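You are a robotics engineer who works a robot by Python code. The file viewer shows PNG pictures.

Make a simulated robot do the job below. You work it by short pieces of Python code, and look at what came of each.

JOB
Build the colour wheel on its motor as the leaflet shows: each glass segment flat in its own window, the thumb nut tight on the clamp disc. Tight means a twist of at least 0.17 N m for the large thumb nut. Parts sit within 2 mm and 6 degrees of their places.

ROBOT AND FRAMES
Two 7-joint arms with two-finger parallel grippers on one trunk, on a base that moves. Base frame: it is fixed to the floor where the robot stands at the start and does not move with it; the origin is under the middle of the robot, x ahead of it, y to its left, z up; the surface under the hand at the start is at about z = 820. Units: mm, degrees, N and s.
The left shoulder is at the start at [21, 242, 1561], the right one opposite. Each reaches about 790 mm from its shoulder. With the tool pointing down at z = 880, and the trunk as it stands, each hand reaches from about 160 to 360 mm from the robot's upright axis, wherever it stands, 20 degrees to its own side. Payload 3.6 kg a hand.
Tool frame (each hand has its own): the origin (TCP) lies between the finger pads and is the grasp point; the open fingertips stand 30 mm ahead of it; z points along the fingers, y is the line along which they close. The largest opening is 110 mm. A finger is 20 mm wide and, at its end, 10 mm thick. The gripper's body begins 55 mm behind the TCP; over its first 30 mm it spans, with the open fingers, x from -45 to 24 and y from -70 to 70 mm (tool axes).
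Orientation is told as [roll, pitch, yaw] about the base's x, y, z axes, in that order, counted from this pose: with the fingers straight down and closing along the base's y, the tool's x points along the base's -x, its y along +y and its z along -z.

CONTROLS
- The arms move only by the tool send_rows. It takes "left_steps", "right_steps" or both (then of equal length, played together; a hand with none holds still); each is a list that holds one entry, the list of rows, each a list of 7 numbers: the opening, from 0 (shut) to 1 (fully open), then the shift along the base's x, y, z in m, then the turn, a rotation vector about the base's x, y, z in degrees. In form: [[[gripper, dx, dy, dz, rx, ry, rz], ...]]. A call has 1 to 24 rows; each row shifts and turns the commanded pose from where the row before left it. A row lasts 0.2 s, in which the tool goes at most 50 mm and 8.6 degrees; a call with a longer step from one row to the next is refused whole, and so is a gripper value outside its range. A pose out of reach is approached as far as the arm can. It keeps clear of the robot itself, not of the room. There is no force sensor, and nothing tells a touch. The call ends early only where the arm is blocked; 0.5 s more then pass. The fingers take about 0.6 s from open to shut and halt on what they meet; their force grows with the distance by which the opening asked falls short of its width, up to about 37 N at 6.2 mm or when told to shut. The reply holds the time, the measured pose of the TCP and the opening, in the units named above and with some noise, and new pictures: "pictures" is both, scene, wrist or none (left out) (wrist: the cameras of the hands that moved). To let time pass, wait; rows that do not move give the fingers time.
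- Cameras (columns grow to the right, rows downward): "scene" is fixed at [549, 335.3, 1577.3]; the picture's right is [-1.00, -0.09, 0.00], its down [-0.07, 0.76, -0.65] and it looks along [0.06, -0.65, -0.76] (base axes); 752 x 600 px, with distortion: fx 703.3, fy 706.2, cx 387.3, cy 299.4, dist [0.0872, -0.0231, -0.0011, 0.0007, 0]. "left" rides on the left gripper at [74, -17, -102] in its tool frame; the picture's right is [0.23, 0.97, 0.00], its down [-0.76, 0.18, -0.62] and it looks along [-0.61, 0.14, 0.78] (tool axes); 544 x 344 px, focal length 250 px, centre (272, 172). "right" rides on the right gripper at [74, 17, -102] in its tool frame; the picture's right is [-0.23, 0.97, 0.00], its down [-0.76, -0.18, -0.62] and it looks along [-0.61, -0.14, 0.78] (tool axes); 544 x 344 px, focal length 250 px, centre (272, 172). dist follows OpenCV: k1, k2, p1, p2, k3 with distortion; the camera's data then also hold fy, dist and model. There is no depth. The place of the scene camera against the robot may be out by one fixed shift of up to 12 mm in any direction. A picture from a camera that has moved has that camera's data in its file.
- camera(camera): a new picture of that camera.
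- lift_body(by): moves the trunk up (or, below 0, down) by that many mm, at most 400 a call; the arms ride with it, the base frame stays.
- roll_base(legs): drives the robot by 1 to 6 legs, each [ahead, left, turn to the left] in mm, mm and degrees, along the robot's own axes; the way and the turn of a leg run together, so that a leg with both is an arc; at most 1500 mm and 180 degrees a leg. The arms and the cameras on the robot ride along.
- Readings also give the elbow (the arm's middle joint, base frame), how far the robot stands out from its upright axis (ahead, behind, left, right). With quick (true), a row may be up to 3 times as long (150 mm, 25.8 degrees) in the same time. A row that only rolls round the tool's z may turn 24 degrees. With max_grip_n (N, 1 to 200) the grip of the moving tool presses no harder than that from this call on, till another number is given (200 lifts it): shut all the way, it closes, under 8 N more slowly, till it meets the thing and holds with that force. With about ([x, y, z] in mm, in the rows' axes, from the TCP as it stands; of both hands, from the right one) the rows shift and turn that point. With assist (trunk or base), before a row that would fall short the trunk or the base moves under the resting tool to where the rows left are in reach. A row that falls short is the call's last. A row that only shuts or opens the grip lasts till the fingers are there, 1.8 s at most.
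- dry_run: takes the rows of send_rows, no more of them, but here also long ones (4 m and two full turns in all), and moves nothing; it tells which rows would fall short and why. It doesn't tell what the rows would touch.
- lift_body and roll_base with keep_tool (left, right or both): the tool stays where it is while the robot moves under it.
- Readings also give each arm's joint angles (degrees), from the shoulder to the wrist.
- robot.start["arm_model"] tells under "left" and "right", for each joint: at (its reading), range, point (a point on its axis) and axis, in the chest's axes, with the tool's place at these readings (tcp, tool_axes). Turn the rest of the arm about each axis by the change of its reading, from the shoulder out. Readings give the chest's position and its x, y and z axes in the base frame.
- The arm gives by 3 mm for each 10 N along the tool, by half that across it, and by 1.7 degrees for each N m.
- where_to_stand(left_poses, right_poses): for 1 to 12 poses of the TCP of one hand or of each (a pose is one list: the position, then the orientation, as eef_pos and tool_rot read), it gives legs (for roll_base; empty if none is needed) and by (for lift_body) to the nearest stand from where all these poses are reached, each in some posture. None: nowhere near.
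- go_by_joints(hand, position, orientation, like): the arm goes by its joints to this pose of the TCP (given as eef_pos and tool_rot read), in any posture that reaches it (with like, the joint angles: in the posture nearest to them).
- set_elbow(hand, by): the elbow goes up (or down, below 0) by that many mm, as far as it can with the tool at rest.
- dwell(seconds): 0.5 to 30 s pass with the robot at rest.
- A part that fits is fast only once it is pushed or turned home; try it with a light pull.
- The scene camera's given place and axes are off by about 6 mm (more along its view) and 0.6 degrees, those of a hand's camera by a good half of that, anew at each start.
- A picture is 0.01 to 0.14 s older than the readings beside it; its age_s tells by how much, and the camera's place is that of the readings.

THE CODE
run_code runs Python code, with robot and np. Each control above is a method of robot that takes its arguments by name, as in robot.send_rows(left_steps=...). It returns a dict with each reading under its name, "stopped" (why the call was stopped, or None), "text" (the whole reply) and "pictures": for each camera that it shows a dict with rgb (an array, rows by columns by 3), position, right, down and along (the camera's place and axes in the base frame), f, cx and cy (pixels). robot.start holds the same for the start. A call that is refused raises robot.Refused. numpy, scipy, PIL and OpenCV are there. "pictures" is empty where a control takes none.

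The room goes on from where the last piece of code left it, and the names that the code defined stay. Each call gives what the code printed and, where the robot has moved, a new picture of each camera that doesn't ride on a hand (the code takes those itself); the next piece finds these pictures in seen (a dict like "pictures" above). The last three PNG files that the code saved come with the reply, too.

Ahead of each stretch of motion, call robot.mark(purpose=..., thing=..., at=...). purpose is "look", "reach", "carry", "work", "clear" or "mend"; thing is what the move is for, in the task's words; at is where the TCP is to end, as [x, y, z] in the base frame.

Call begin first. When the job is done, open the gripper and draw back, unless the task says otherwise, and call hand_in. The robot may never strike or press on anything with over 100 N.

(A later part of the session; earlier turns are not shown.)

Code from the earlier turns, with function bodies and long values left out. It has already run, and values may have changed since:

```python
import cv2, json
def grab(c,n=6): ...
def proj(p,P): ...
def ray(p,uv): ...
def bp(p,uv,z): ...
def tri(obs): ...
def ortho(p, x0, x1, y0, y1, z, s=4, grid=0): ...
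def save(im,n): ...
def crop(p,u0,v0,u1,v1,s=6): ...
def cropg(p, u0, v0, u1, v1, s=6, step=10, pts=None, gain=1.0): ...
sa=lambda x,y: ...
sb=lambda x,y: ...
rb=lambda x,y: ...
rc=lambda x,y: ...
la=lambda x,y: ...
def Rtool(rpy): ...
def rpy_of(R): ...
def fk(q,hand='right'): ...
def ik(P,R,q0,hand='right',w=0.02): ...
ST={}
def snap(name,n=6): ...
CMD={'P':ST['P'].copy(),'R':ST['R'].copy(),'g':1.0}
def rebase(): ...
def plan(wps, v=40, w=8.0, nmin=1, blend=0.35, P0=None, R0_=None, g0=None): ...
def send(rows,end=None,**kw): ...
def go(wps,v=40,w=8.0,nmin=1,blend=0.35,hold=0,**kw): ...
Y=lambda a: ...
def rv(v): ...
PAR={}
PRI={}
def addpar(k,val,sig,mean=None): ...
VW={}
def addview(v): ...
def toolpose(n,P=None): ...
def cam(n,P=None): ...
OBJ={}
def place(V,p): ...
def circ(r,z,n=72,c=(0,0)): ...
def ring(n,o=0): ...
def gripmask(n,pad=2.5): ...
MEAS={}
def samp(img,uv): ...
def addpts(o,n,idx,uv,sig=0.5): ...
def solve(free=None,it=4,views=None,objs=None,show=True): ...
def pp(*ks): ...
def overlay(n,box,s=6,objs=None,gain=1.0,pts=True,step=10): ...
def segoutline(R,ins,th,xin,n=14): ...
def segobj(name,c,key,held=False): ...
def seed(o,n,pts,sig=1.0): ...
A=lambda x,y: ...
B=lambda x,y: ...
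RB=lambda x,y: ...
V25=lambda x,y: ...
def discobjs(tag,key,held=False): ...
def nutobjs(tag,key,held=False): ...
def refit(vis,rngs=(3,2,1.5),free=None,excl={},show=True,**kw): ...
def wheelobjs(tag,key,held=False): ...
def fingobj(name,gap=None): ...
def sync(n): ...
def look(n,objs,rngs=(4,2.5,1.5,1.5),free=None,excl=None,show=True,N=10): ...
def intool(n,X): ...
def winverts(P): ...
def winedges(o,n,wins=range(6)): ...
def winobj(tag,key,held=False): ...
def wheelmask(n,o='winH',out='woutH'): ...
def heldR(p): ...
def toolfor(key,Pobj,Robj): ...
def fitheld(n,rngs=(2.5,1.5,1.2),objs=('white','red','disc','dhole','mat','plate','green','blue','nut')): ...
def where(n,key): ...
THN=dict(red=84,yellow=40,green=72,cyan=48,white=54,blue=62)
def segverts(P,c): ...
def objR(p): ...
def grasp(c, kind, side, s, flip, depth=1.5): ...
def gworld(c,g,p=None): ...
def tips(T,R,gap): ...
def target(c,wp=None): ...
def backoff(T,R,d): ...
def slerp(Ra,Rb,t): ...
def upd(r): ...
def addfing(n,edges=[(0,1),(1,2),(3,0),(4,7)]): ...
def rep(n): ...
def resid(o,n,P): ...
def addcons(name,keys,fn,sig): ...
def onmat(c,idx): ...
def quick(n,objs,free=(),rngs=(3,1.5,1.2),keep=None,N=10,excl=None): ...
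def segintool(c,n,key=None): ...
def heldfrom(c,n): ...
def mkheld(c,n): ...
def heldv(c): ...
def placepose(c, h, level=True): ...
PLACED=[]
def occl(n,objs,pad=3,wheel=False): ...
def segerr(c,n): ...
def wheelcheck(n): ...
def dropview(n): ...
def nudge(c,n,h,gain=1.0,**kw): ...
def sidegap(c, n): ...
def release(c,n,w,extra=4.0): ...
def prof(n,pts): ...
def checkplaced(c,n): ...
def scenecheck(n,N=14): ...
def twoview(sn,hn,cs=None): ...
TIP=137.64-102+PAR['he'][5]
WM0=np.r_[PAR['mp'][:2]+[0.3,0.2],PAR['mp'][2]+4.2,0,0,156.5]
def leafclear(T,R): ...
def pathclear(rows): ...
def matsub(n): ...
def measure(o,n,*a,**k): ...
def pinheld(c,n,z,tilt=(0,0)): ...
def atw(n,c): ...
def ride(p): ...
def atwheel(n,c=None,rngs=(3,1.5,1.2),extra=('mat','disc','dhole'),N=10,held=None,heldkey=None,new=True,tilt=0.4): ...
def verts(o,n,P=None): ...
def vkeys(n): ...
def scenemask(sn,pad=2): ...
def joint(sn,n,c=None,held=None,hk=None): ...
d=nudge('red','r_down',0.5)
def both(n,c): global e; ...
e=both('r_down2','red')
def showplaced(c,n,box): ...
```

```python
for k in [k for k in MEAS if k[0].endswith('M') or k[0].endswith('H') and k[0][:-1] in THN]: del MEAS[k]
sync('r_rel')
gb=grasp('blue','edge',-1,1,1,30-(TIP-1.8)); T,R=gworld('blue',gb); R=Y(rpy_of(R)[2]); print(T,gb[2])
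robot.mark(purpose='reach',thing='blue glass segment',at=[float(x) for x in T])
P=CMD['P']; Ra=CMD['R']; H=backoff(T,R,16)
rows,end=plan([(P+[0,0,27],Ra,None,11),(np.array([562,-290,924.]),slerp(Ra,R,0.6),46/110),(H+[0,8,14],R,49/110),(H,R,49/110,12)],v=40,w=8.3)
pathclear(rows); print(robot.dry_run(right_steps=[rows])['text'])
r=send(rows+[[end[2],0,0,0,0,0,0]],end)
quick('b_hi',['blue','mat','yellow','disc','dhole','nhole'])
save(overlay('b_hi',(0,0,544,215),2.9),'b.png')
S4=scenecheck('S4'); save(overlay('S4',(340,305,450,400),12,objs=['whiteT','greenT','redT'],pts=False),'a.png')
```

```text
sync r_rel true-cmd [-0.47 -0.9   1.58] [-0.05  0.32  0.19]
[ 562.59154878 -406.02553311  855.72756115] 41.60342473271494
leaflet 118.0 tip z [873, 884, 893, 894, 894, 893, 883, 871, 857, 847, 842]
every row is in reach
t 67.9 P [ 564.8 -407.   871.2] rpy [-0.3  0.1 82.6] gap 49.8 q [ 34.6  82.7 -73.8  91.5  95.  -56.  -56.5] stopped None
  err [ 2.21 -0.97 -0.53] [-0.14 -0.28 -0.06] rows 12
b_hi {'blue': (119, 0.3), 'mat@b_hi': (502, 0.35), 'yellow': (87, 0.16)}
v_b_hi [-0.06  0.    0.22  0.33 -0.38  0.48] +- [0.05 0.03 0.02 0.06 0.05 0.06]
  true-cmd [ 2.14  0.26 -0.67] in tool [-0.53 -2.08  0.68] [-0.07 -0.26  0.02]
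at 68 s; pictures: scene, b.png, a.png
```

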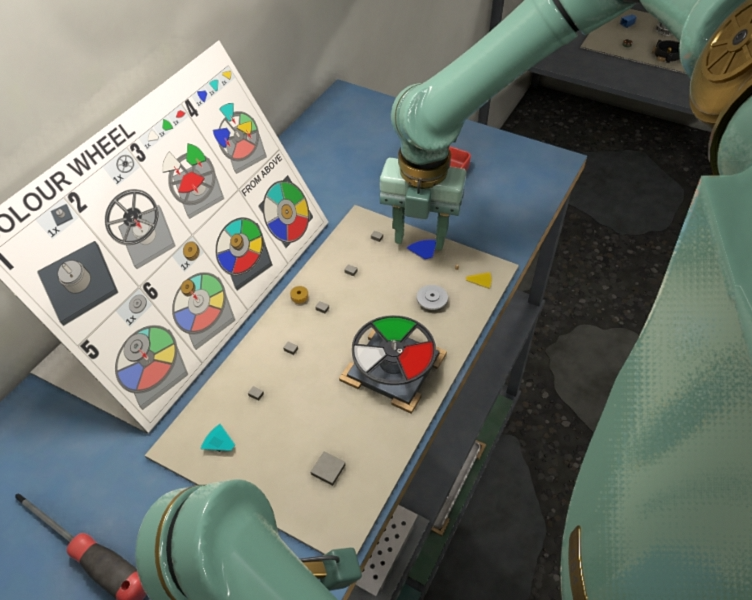

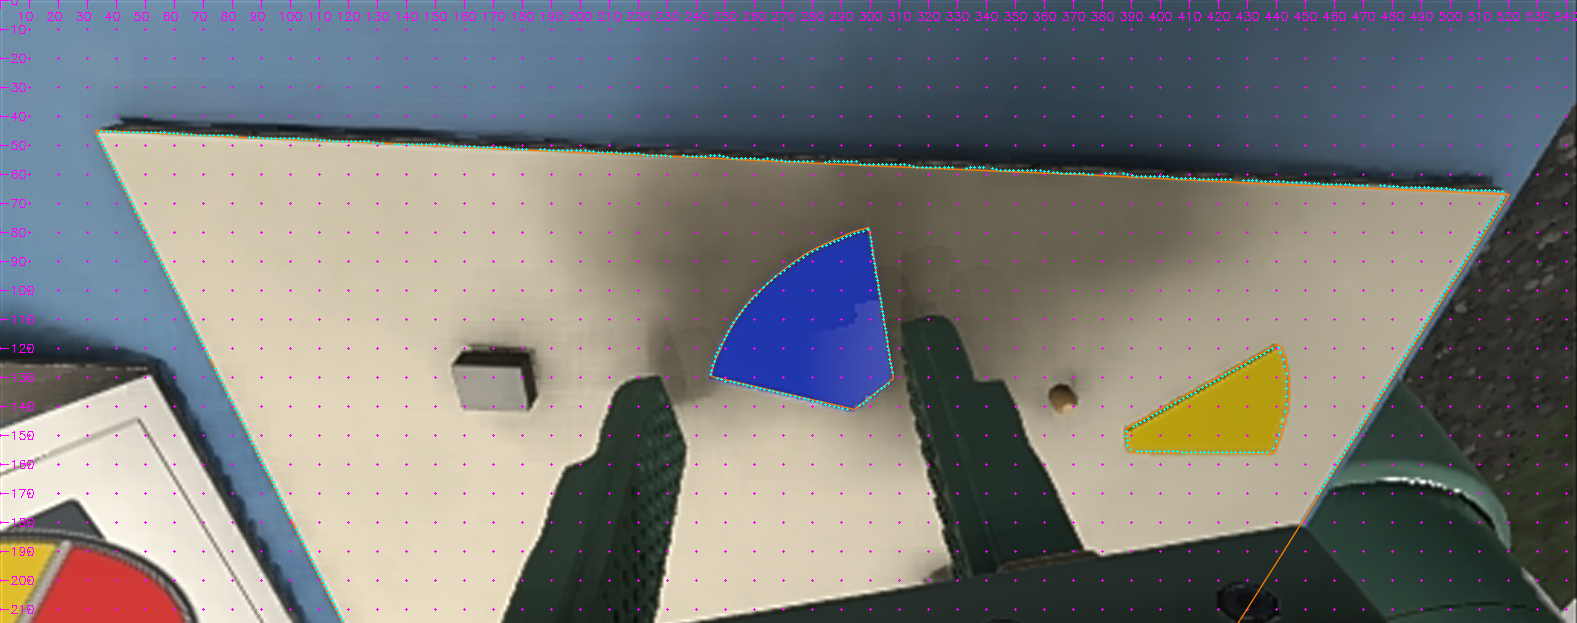

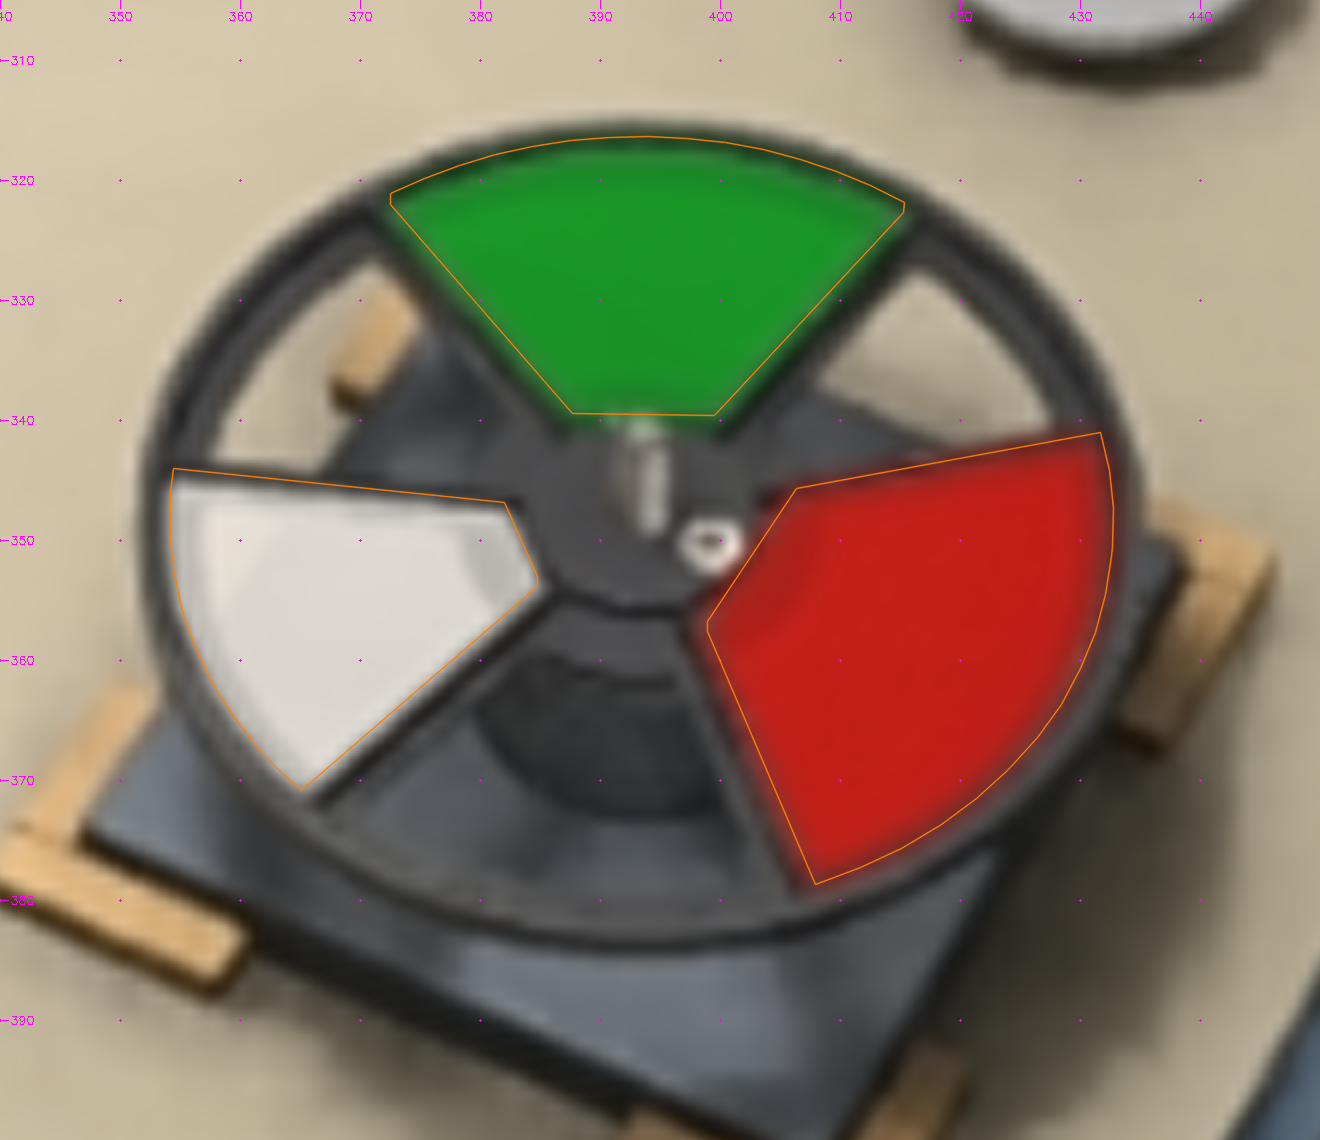

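```python
for n_ in ['r_over','r_down','r_down2','r_rel','g_over','g_down','g_down2','g_rel','wh_rel','wh_over']: dropview(n_)
for k in [k for k in MEAS if k[0].endswith('M')]: del MEAS[k]
solve(it=3,show=False); rep('b_hi'); pp('mat','p_blue','p_yellow','p_cyan','dp','np','v_b_hi','sg','b_blue','plate','mp')
sync('b_hi')
gb=grasp('blue','edge',-1,1,1,30-(TIP-1.8)); T,R=gworld('blue',gb); R=Y(rpy_of(R)[2]); T[2]=PAR['mat'][2]+TIP
r=go([(backoff(T,R,5),R,None,7),(backoff(T,R,-0.1),R,None,3)],hold=1)
quick('b_at',['blue','mat','yellow'])
print(segintool('blue','b_at')); Tt,Rt_=toolpose('b_at'); print((tips(Tt,Rt_,ST['gap'])[:,2]-PAR['mat'][2]).round(1))
save(overlay('b_at',(190,60,350,185),9),'a.png')
```

```text
b_hi {'blue': (119, 0.25), 'mat@b_hi': (502, 0.2), 'yellow': (87, 0.13)}
mat [ 641.15 -212.85  824.68    0.      0.    -22.8   139.59  249.27] +- [0.04 0.09 0.12 0.   0.   0.01 0.05 0.07]
p_blue [ 5.5647e+02 -4.0664e+02  8.2683e+02  3.1000e-01 -1.1000e-01 -6.6430e+01] +- [0.08 0.18 0.12 0.1  0.09 0.1 ]
p_yellow [ 4.7401e+02 -3.5348e+02  8.2678e+02 -4.0000e-02 -7.0000e-02  1.7902e+02] +- [0.17 0.12 0.13 0.14 0.13 0.15]
p_cyan [ 7.8027e+02 -5.8040e+01  8.3446e+02 -1.0000e-01  6.6000e-01 -2.2920e+01] +- [0.17 0.1  0.15 0.57 0.35 0.25]
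dp [ 539.88 -306.18  838.81    0.      0.      0.  ] +- [0.05 0.15 0.17 0.   0.   0.  ]
np [ 726.97 -294.21  837.36    0.      0.      0.  ] +- [0.06 0.11 0.13 0.   0.   0.  ]
v_b_hi [-0.04  0.01  0.16  0.24 -0.41  0.59] +- [0.05 0.04 0.03 0.08 0.15 0.11]
sg [49.92  1.57  1.91] +- [0.14 0.08 0.05]
b_blue [0.32 0.19] +- [0.03 0.05]
plate [ 584.34 -188.96  835.76    0.      0.    -22.94   44.68   44.89] +- [0.06 0.1  0.14 0.   0.   0.04 0.04 0.04]
mp [ 584.   -189.23  862.16    0.      0.    156.51] +- [0.09 0.17 0.29 0.   0.   0.76]
  sync b_hi true-cmd [ 2.05  0.23 -0.57] [-0.05 -0.25 -0.03]
t 69.2 P [ 561.  -406.   855.8] rpy [-0.1  0.  82.6] gap 49.3 q [ 33.5  80.9 -74.3  89.4  94.1 -54.1 -57.3] stopped None
  err [-1.53 -0.04  0.33] [-0.01 -0.1   0.03] rows 6
b_at {'blue': (128, 0.25), 'mat@b_at': (521, 0.2), 'yellow': (93, 0.11)}
v_b_at [-0.    0.06  0.09  0.84 -0.01  1.1 ] +- [0.05 0.03 0.02 0.05 0.04 0.05]
  true-cmd [-0.82  0.66  0.21] in tool [-0.55  0.9  -0.21] [-0.09 -0.07  0.03]
[[ 24.42  20.    28.99]
 [ -0.65 -21.77  28.83]
 [-17.27   9.46  28.7 ]
 [-10.96  19.98  28.74]]
[1.  1.  0.9 0.9 1.  1.1 1.  1. ]
at 69 s; pictures: scene, a.png
```

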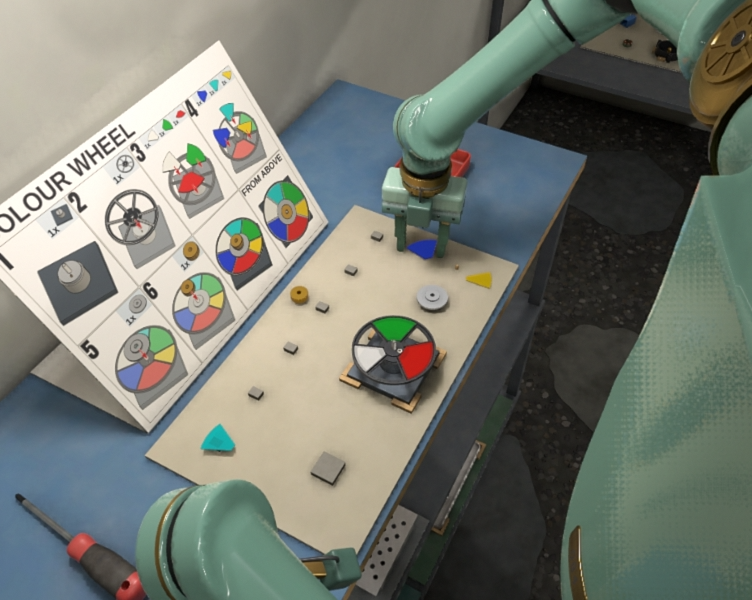

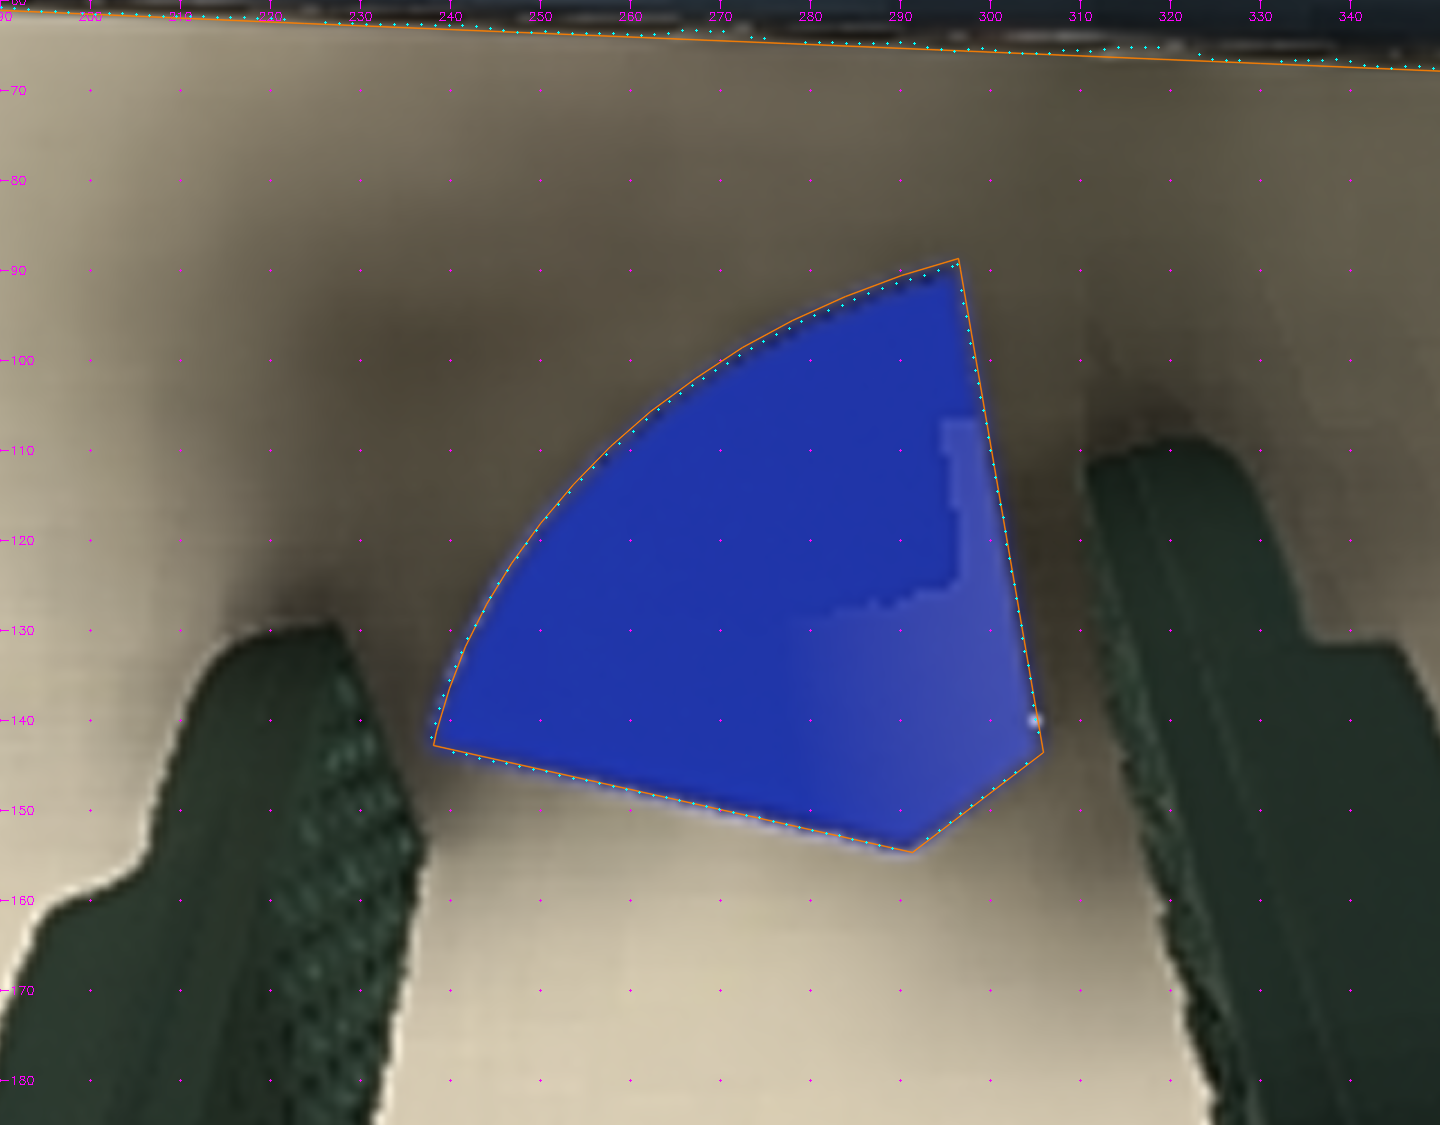

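```python
r=send([[0.28,0,0,0,0,0,0]]*5,(CMD['P'],CMD['R'],0.28))
mkheld('blue','b_at'); PAR['h_blue'][1]+=0.9; print(PAR['h_blue'])
quick('b_grip',['blueH','mat','yellow'],free=['h_blue']); print(heldv('blue')); S=segintool('blue','b_grip'); print(S)
save(overlay('b_grip',(190,60,350,185),9),'b.png')
assert 40<ST['gap']<43
pinheld('blue','b_grip',-S[:,2].mean()-0.1); print(heldv('blue'))
sync('b_grip')
PAR['wm']=WM0.copy()
def carry(c,lift,mid,via_frac=0.45,h=3):
    T,R=placepose(c,h); print(T,rpy_of(R))
    robot.mark(purpose='carry',thing=c+' glass segment',at=[float(x) for x in placepose(c,0)[0]])
    P=CMD['P']; Ra=CMD['R']
    rows,end=plan([(backoff(P,Ra,lift),slerp(Ra,R,0.03),None,12),(np.array(mid,float),slerp(Ra,R,via_frac),None),(T+[0,0,25],slerp(Ra,R,0.995),None),(T+[0,0,10],R,None,10),(T,R,None,5)],v=32,w=8.3)
    pathclear(rows); t=robot.dry_run(right_steps=[rows[:24]])['text']; print(len(rows),t)
    return rows,end,t
rows,end,t=carry('blue',18,[572,-310,926])
```

```text
t 71.0 P [ 561.3 -405.6  855.7] rpy [ 0.   0.  82.6] gap 41.2 q [ 33.5  80.8 -74.3  89.3  94.2 -54.4 -57.3] stopped None
  err [-1.23  0.36  0.23] [0.   0.   0.03] rows 5
[-1.96246880e+00  5.97321552e+00 -2.88388882e+01  1.75712555e-02
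 -4.04446650e-01 -1.49032036e+02]
b_grip {'blueH': (99, 0.05), 'mat@b_grip': (526, 0.11), 'yellow': (93, 0.2)}
v_b_grip [-0.04 -0.04  0.08  0.8   0.32  0.77] +- [0.05 0.04 0.02 0.1  0.06 0.05]
h_blue [  -3.25    6.04  -27.61   -0.32    0.36 -149.89] +- [0.24 0.08 0.52 0.59 0.66 0.3 ]
  true-cmd [-0.71  1.22  0.17] in tool [-1.12  0.86 -0.17] [-0.09 -0.    0.03]
[[ 25.48  21.3   27.56]
 [  1.05 -20.84  27.48]
 [-16.05  10.13  27.76]
 [ -9.89  20.75  27.78]]
[[ 24.99  20.    28.98]
 [ -0.08 -21.77  28.76]
 [-16.7    9.46  28.67]
 [-10.39  19.98  28.73]]
h_blue [-2.6000e+00  5.9500e+00 -2.8870e+01 -9.0000e-02  2.4000e-01 -1.4983e+02] +- [0.13 0.06 0.25 0.33 0.35 0.22]
bh_blue [0.05 0.  ] +- [0.08 0.3 ]
[[ 24.85  21.19  28.8 ]
 [  0.37 -20.92  28.84]
 [-16.69  10.07  28.95]
 [-10.52  20.68  28.94]]
  sync b_grip true-cmd [-0.71  1.22  0.17] [-0.09 -0.    0.03]
[ 581.58965031 -155.83629019  900.15508772] [   0.            0.         -126.67456057]
leaflet 114.0 tip z [831, 843, 850, 857, 863, 870, 877, 884, 890, 896, 896, 896, 896, 896, 896, 895, 895, 895, 895, 893, 885, 877, 872, 870]
24 every row is in reach
at 71 s; pictures: scene, b.png
```

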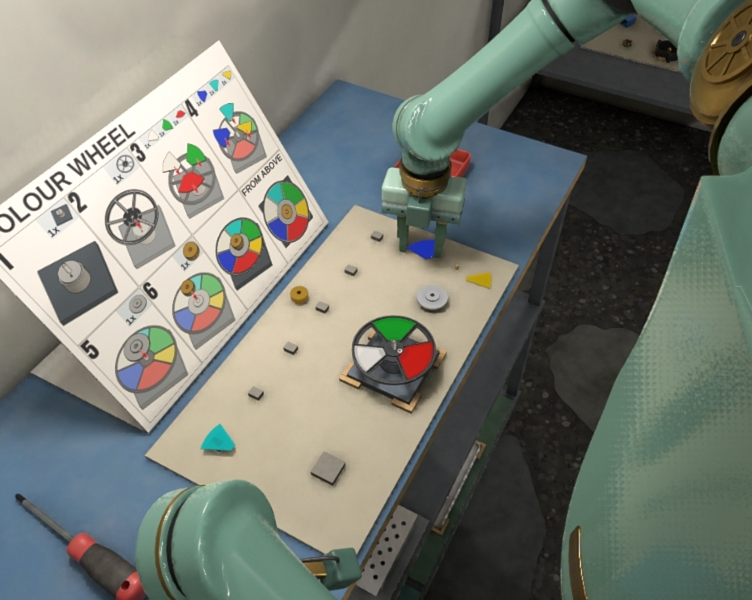

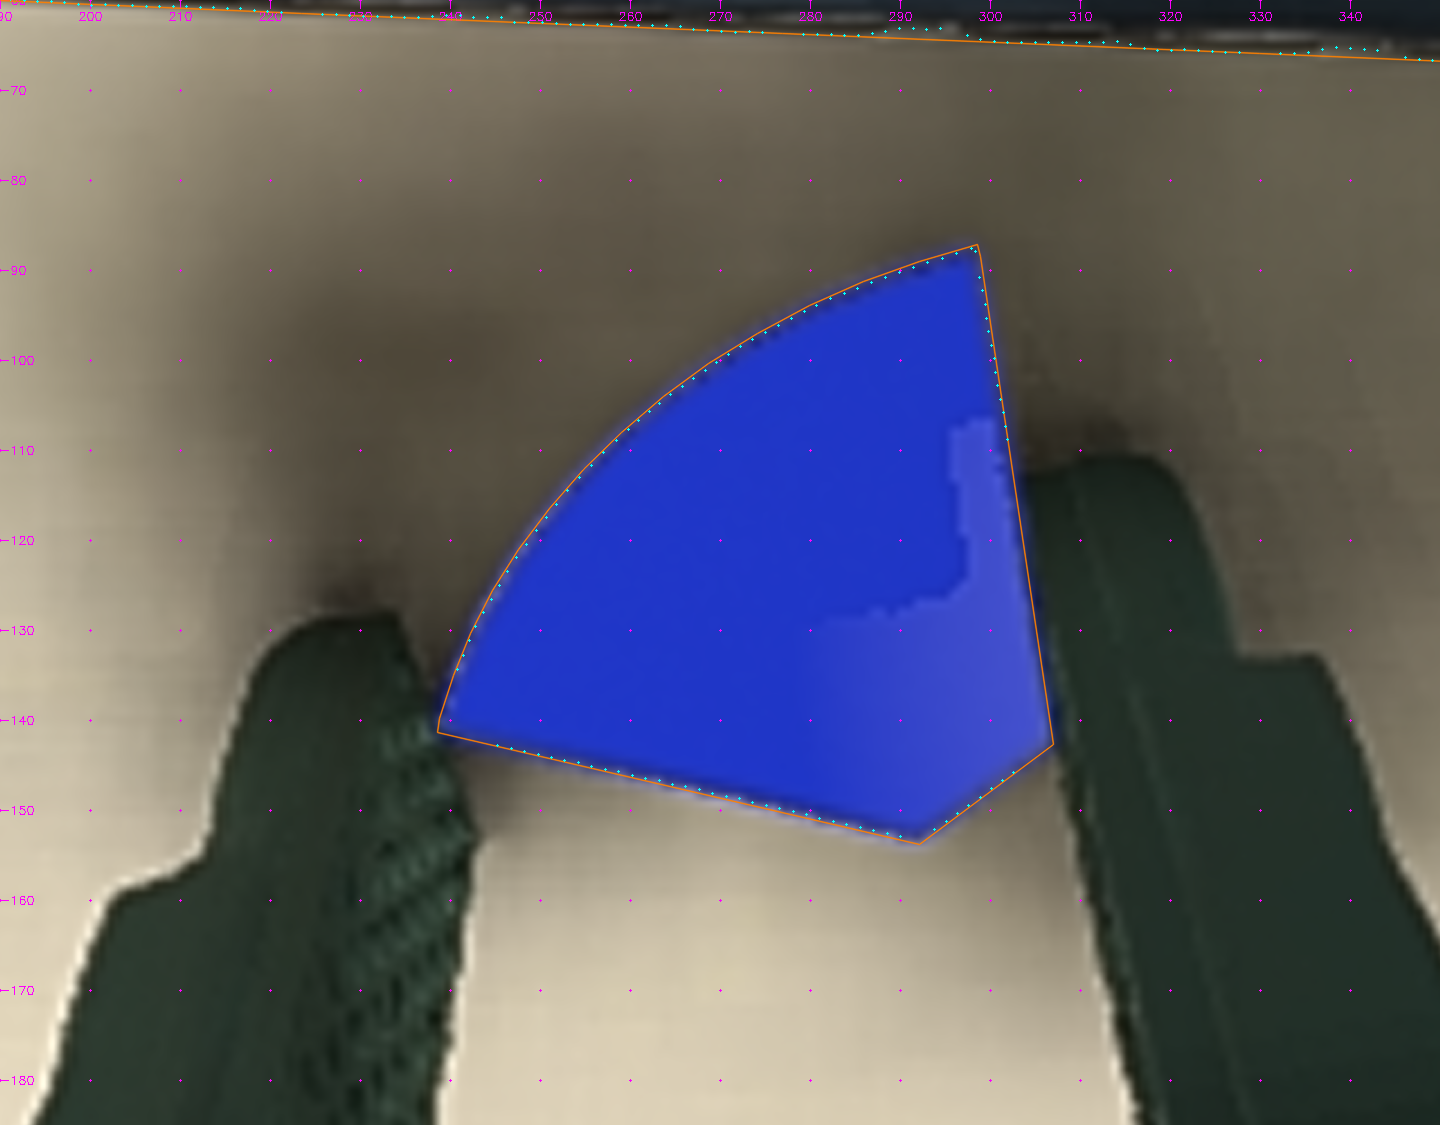

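```python
r=send(rows,end)
e=both('b_over','blue'); print(toolpose('b_over')[0]-CMD['P'])
save(overlay('b_over',(180,10,420,215),6,gain=1.3),'a.png')
```

```text
t 76.1 P [ 581.  -157.5  900. ] rpy [-1.00e-01 -3.00e-01 -1.27e+02] gap 41.2 q [  43.8   63.1  -77.2  119.9   80.4  -88.2 -148. ] stopped None
  err [-0.59 -1.66 -0.16] [-0.18  0.26 -0.33] rows 24
Sb_over {'blueH': (21, 0.12), 'whiteM': (14, 0.05), 'redM': (2, 0.06), 'woutM': (10, 0.2)}
h_blue [-2.4700e+00  5.9500e+00 -2.9030e+01 -5.0000e-02  2.2000e-01 -1.4987e+02] +- [0.12 0.05 0.22 0.14 0.14 0.12]
bh_blue [-0.08  0.08] +- [0.07 0.06]
  wheel moved [ 0.09  0.14 -0.05 -0.02 -0.03 -0.21]
  corners off (window frame: out, ccw, up) [[-1.76, 0.28, 4.08], [-1.63, 0.27, 4.18], [-1.68, 0.36, 4.16], [-1.71, 0.36, 4.13]]
  tips above wheel [2.2 2.2 2.3 2.3 2.3 2.3 2.4 2.4]
  encroach {'ccw': 1.17, 'cw': 0.67, 'out': -1.29, 'hub': 1.7}
[-0.12218586 -1.25540504 -0.75531105]
at 76 s; pictures: scene, a.png
```

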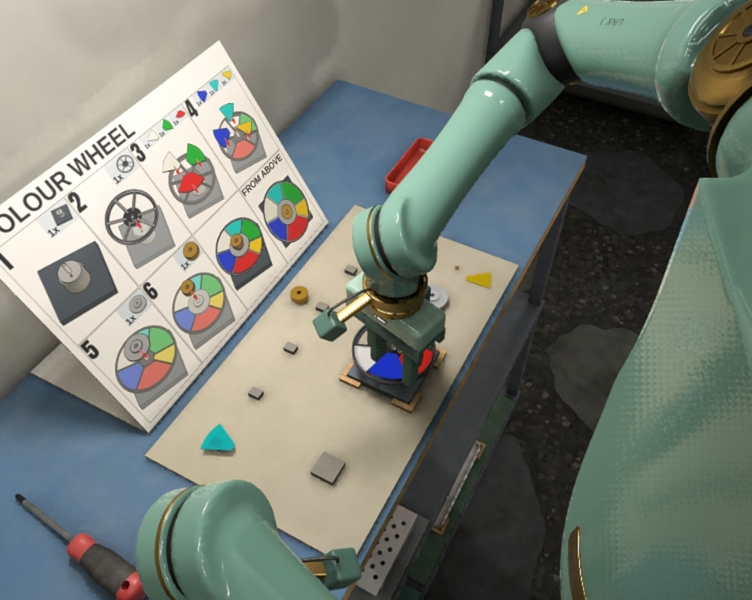

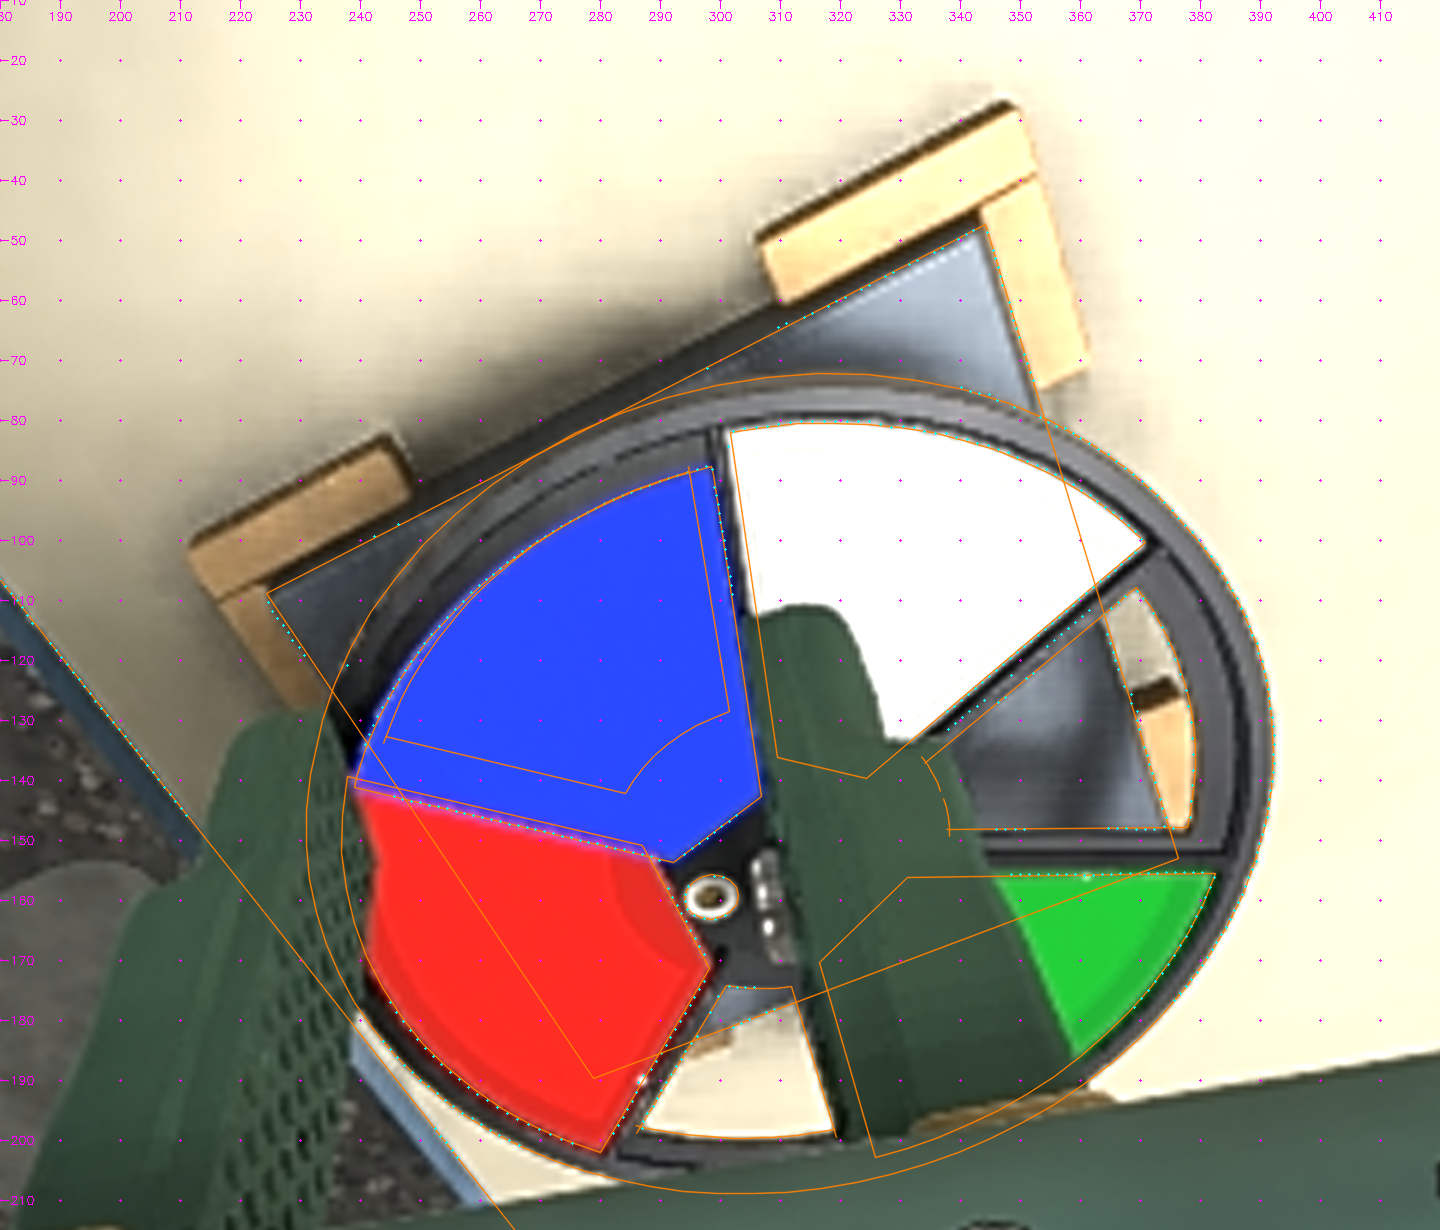

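```python
d=nudge('blue','b_over',0.6)-np.array([-0.3,0.2,0.1])
r=go([(CMD['P']+d,None,None)],v=2.5,blend=0.01,hold=1)
e=both('b_down','blue'); print(toolpose('b_down')[0]-toolpose('b_over')[0])
def tiph(n):
    Tt,Rt_=toolpose(n); return ((tips(Tt,Rt_,VW[n]['gap'])+Rt_[:,2]*(TIP-30)-PAR['wm'][:3])@objR(PAR['wm'])[:,2]).min()
if e<0.58 and tiph('b_down')<1.3:
    robot.mark(purpose='clear',thing='blue glass segment',at=[float(x) for x in CMD['P']+[0,0,25]])
    release('blue','b_rel',41.2,4); showplaced('blue','b_rel',(210,60,350,190))
```

```text
shift [ 0.5   1.65 -1.63]
t 76.7 P [ 581.4 -154.   897.4] rpy [-1.00e-01 -3.00e-01 -1.27e+02] gap 41.2 q [  43.7   62.6  -77.3  119.7   80.1  -88.3 -147.6] stopped None
  err [-0.99  0.39 -1.02] [-0.18  0.26 -0.33] rows 2
Sb_down {'blueH': (22, 0.07), 'whiteM': (11, 0.08), 'woutM': (9, 0.23)}
h_blue [-2.5300e+00  5.8800e+00 -2.8660e+01 -1.1000e-01  2.4000e-01 -1.4981e+02] +- [0.12 0.05 0.23 0.14 0.14 0.12]
bh_blue [-0.12 -0.06] +- [0.07 0.06]
  wheel moved [ 0.14  0.22  0.01 -0.02 -0.01 -0.24]
  corners off (window frame: out, ccw, up) [[0.66, 0.48, 2.91], [0.76, 0.48, 2.95], [0.72, 0.55, 2.94], [0.7, 0.55, 2.93]]
  tips above wheel [0.7 0.7 0.8 0.8 0.6 0.6 0.7 0.7]
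  encroach {'ccw': 0.1, 'cw': -0.75, 'out': 0.9, 'hub': -0.71}
[ 0.1321102   2.42159254 -1.53601601]
at 77 s; pictures: scene
```

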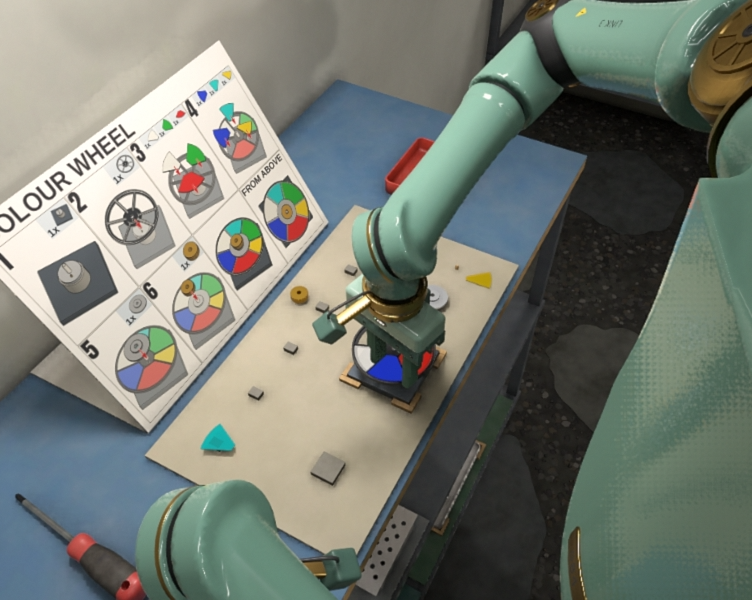

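```python
d=nudge('blue','b_down',0.6)
r=go([(CMD['P']+d,None,None)],v=2.5,blend=0.01,hold=1)
e=both('b_down2','blue'); print(toolpose('b_down2')[0]-toolpose('b_down')[0])
if e<0.6 and tiph('b_down2')<1.3:
    robot.mark(purpose='clear',thing='blue glass segment',at=[float(x) for x in CMD['P']+[0,0,25]])
    release('blue','b_rel',41.2,4); showplaced('blue','b_rel',(210,60,350,190))
```

```text
shift [ 0.42 -0.76 -0.03]
t 77.5 P [ 582.  -155.9  898.4] rpy [-1.00e-01 -3.00e-01 -1.27e+02] gap 41.2 q [  43.7   62.7  -77.3  119.6   80.1  -88.1 -147.9] stopped None
  err [-0.81 -0.75  0.01] [-0.18  0.26 -0.33] rows 2
Sb_down2 {'blueH': (21, 0.12), 'whiteM': (11, 0.09), 'woutM': (10, 0.28)}
h_blue [-2.5100e+00  5.9100e+00 -2.8770e+01 -8.0000e-02  2.3000e-01 -1.4984e+02] +- [0.12 0.05 0.23 0.14 0.14 0.12]
bh_blue [-0.12  0.07] +- [0.07 0.06]
  wheel moved [ 0.25  0.17 -0.24  0.2   0.   -0.14]
  corners off (window frame: out, ccw, up) [[-0.5, -0.21, 2.98], [-0.25, -0.21, 3.09], [-0.34, -0.05, 3.1], [-0.41, -0.05, 3.07]]
  tips above wheel [0.9 0.9 1.  1.  0.9 0.9 1.  1. ]
  encroach {'ccw': 0.13, 'cw': 0.43, 'out': -0.32, 'hub': 0.38}
[ 0.63167279 -1.25382091  0.12865911]
t 78.2 P [ 582.3 -156.   898.9] rpy [-1.00e-01 -3.00e-01 -1.27e+02] gap 45.1 q [  43.8   62.7  -77.3  119.6   80.3  -88.2 -147.9] stopped None
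  err [-0.51 -0.85  0.51] [-0.18  0.26 -0.33] rows 3
b_rel {'woutM': (86, 0.08), 'wringM': (13, 0.08), 'winM': (71, 0.09), 'whiteM': (81, 0.05), 'greenM': (30, 0.05), 'redM': (82, 0.04), 'blueM': (118, 0.04), 'plate': (79, 0.23), 'mat@b_rel': (112, 0.03)}
v_b_rel [0.01 0.03 0.09 0.19 0.67 0.5 ] +- [0.05 0.06 0.04 0.08 0.1  0.12]
  wheel moved [ 0.29  0.18 -0.29  0.12  0.15 -0.25] {'white': [0.09, 0.47, 0.19], 'green': [-0.52, 0.2, 0.41], 'red': [-0.55, -0.37, -0.19], 'blue': [0.32, -0.17, 0.22]}
  true-cmd [-0.12 -0.46 -0.5 ] [-0.1   0.28 -0.41]
at 78 s; pictures: scene, a.png
```

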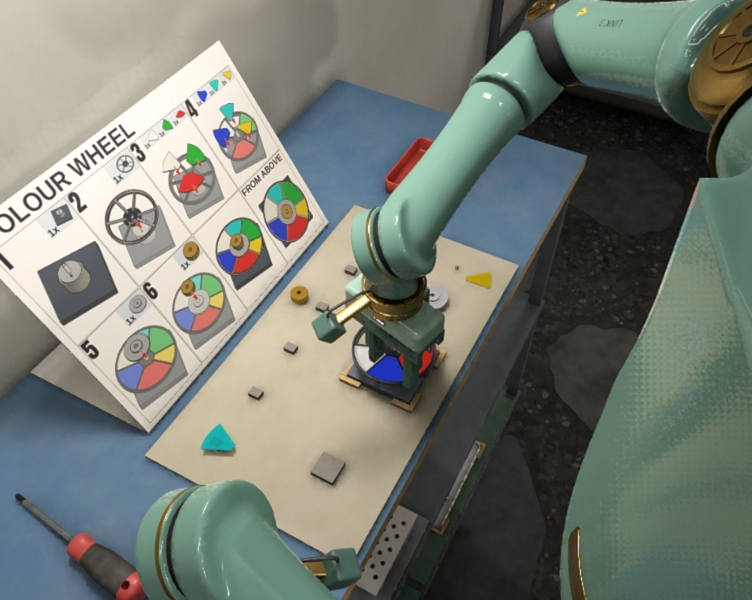

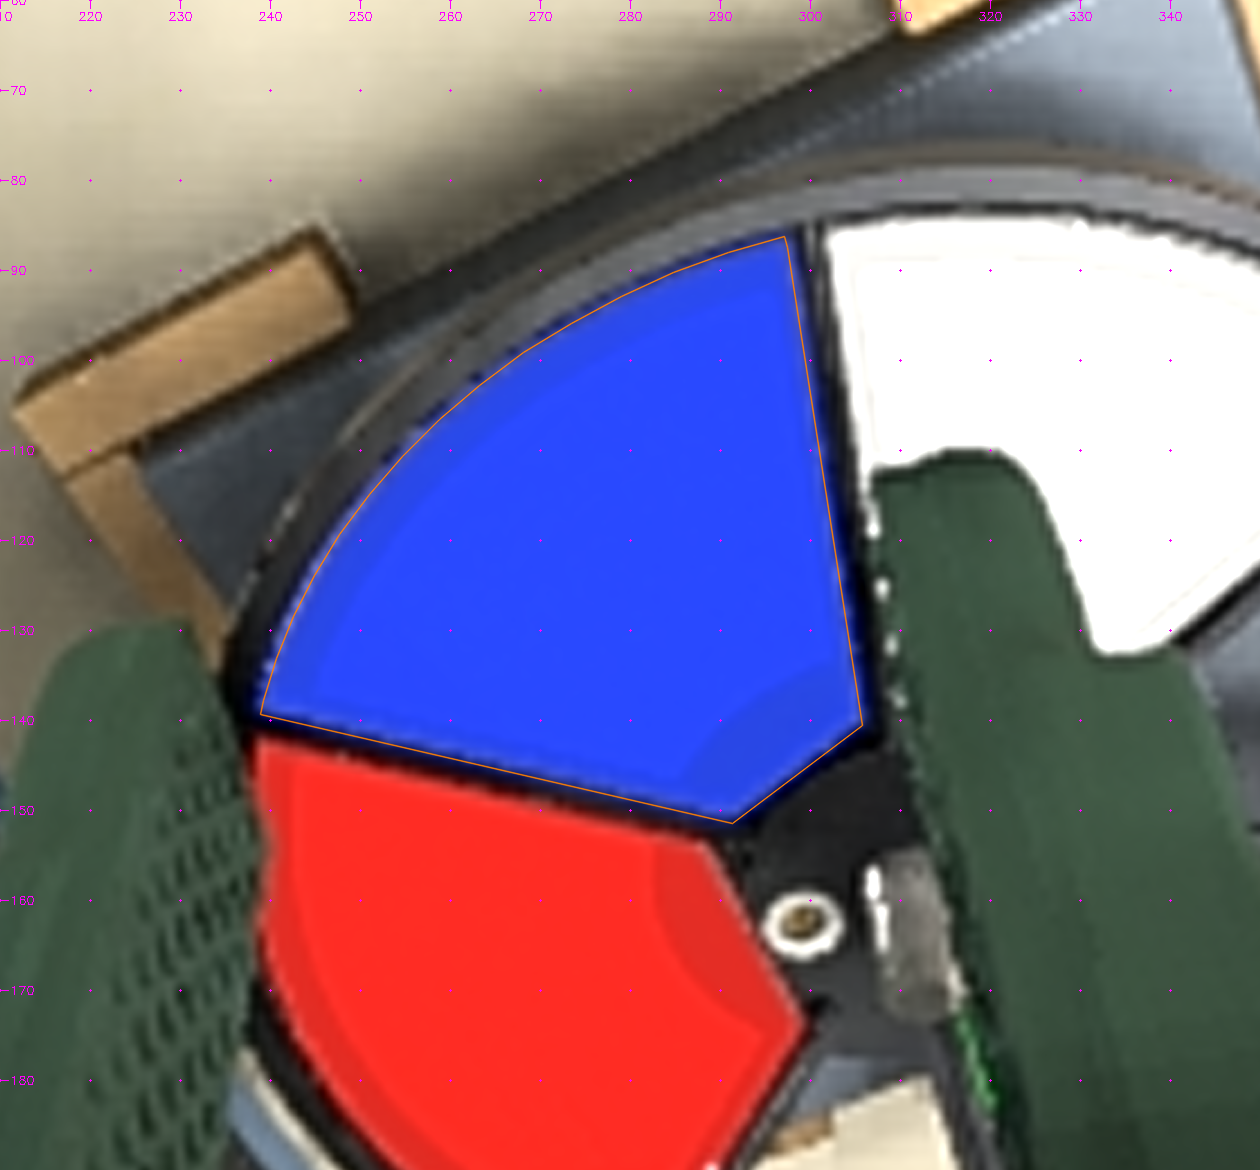

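```python
def cleanup():
    for k in [k for k in MEAS if k[0].endswith('M') or (k[0].endswith('H') and k[0][:-1] in THN)]: del MEAS[k]
cleanup(); sync('b_rel')
PAR['p_cyan'][3:5]=0; PRI['p_cyan'][1][3:5]=0.2
gc=grasp('cyan','edge',1,-1,-1,30-(TIP-2.0)); T,R=gworld('cyan',gc); print(T,rpy_of(R),gc[2])
robot.mark(purpose='reach',thing='cyan glass segment',at=[float(x) for x in T])
P=CMD['P']; Ra=CMD['R']; H=backoff(T,R,16)
rows,end=plan([(P+[0,0,22],Ra,None,10),(np.array([740,-82,915.]),slerp(Ra,R,0.85),42/110),(H+[0,0,8],R,42/110,25),(H,R,42/110,10)],v=36,w=8.3)
pathclear(rows); t=robot.dry_run(right_steps=[rows])['text']; print(t)
```

```text
sync b_rel true-cmd [-0.12 -0.46 -0.5 ] [-0.1   0.28 -0.41]
[784.69596763 -63.74373909 863.34574932] [   0.            0.         -178.92015554] 34.46483441785221
leaflet 47.0 tip z [872, 882, 889, 889, 888, 887, 886, 885, 877, 865, 854, 849]
every row is in reach
at 78 s; pictures: scene
```

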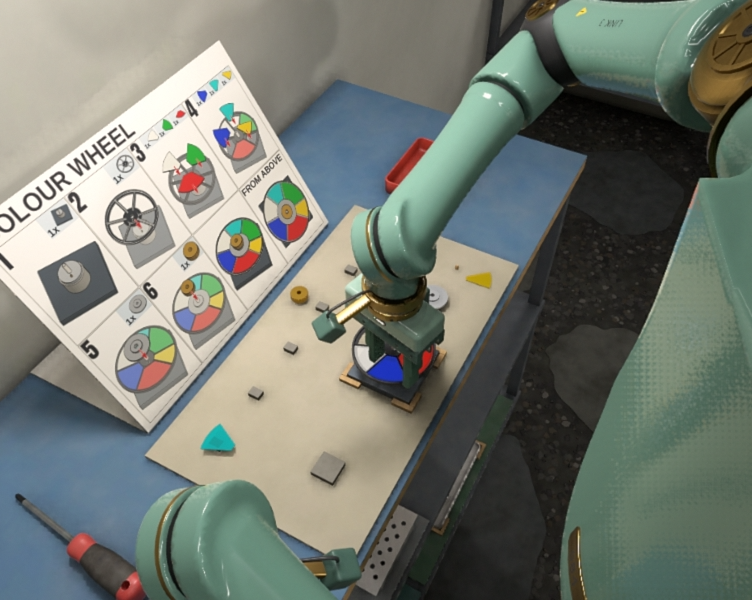

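```python
r=send(rows+[[end[2],0,0,0,0,0,0]]*2,end)
quick('c_hi',['cyan','mat'])
for rng in (1.5,1.2):
    measure('cyan','c_hi',rng); measure('mat','c_hi',rng); solve(it=2,show=False)
rep('c_hi'); pp('p_cyan','v_c_hi','mat','b_cyan'); print(toolpose('c_hi')[0]-CMD['P'])
save(overlay('c_hi',(0,0,544,215),2.9),'b.png')
S5=scenecheck('S5'); save(overlay('S5',(340,305,450,400),12,objs=['whiteT','greenT','redT','blueT'],pts=False),'a.png')
```

```text
t 81.1 P [784.6 -62.5 881.4] rpy [ 1.000e-01  2.000e-01 -1.787e+02] gap 43.0 q [  57.9   25.5  -73.3   67.3   88.1  -93.  -113.5] stopped None
  err [-0.1   1.24  2.05] [-0.1  -0.2   0.22] rows 14
c_hi {'cyan': (94, 0.06), 'mat@c_hi': (279, 0.07)}
v_c_hi [ 0.   -0.01 -0.06  0.6   0.18 -1.65] +- [0.06 0.06 0.03 0.07 0.07 0.12]
  true-cmd [-0.1   0.51  0.32] in tool [-0.09 -0.51 -0.32] [ 0.07 -0.12  0.12]
c_hi {'cyan': (93, 0.08), 'mat@c_hi': (279, 0.08)}
p_cyan [ 7.8022e+02 -5.8060e+01  8.3447e+02 -2.0000e-02  2.0000e-01 -2.2830e+01] +- [0.15 0.09 0.13 0.18 0.16 0.17]
v_c_hi [-0.01 -0.01 -0.06  0.7   0.1  -1.46] +- [0.06 0.06 0.03 0.1  0.1  0.22]
mat [ 641.18 -212.94  824.52    0.      0.    -22.83  139.58  249.36] +- [0.04 0.08 0.1  0.   0.   0.01 0.04 0.06]
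b_cyan [0.27 0.28] +- [0.03 0.05]
[-0.01010381  0.42849969  0.5108627 ]
at 81 s; pictures: scene, b.png, a.png
```

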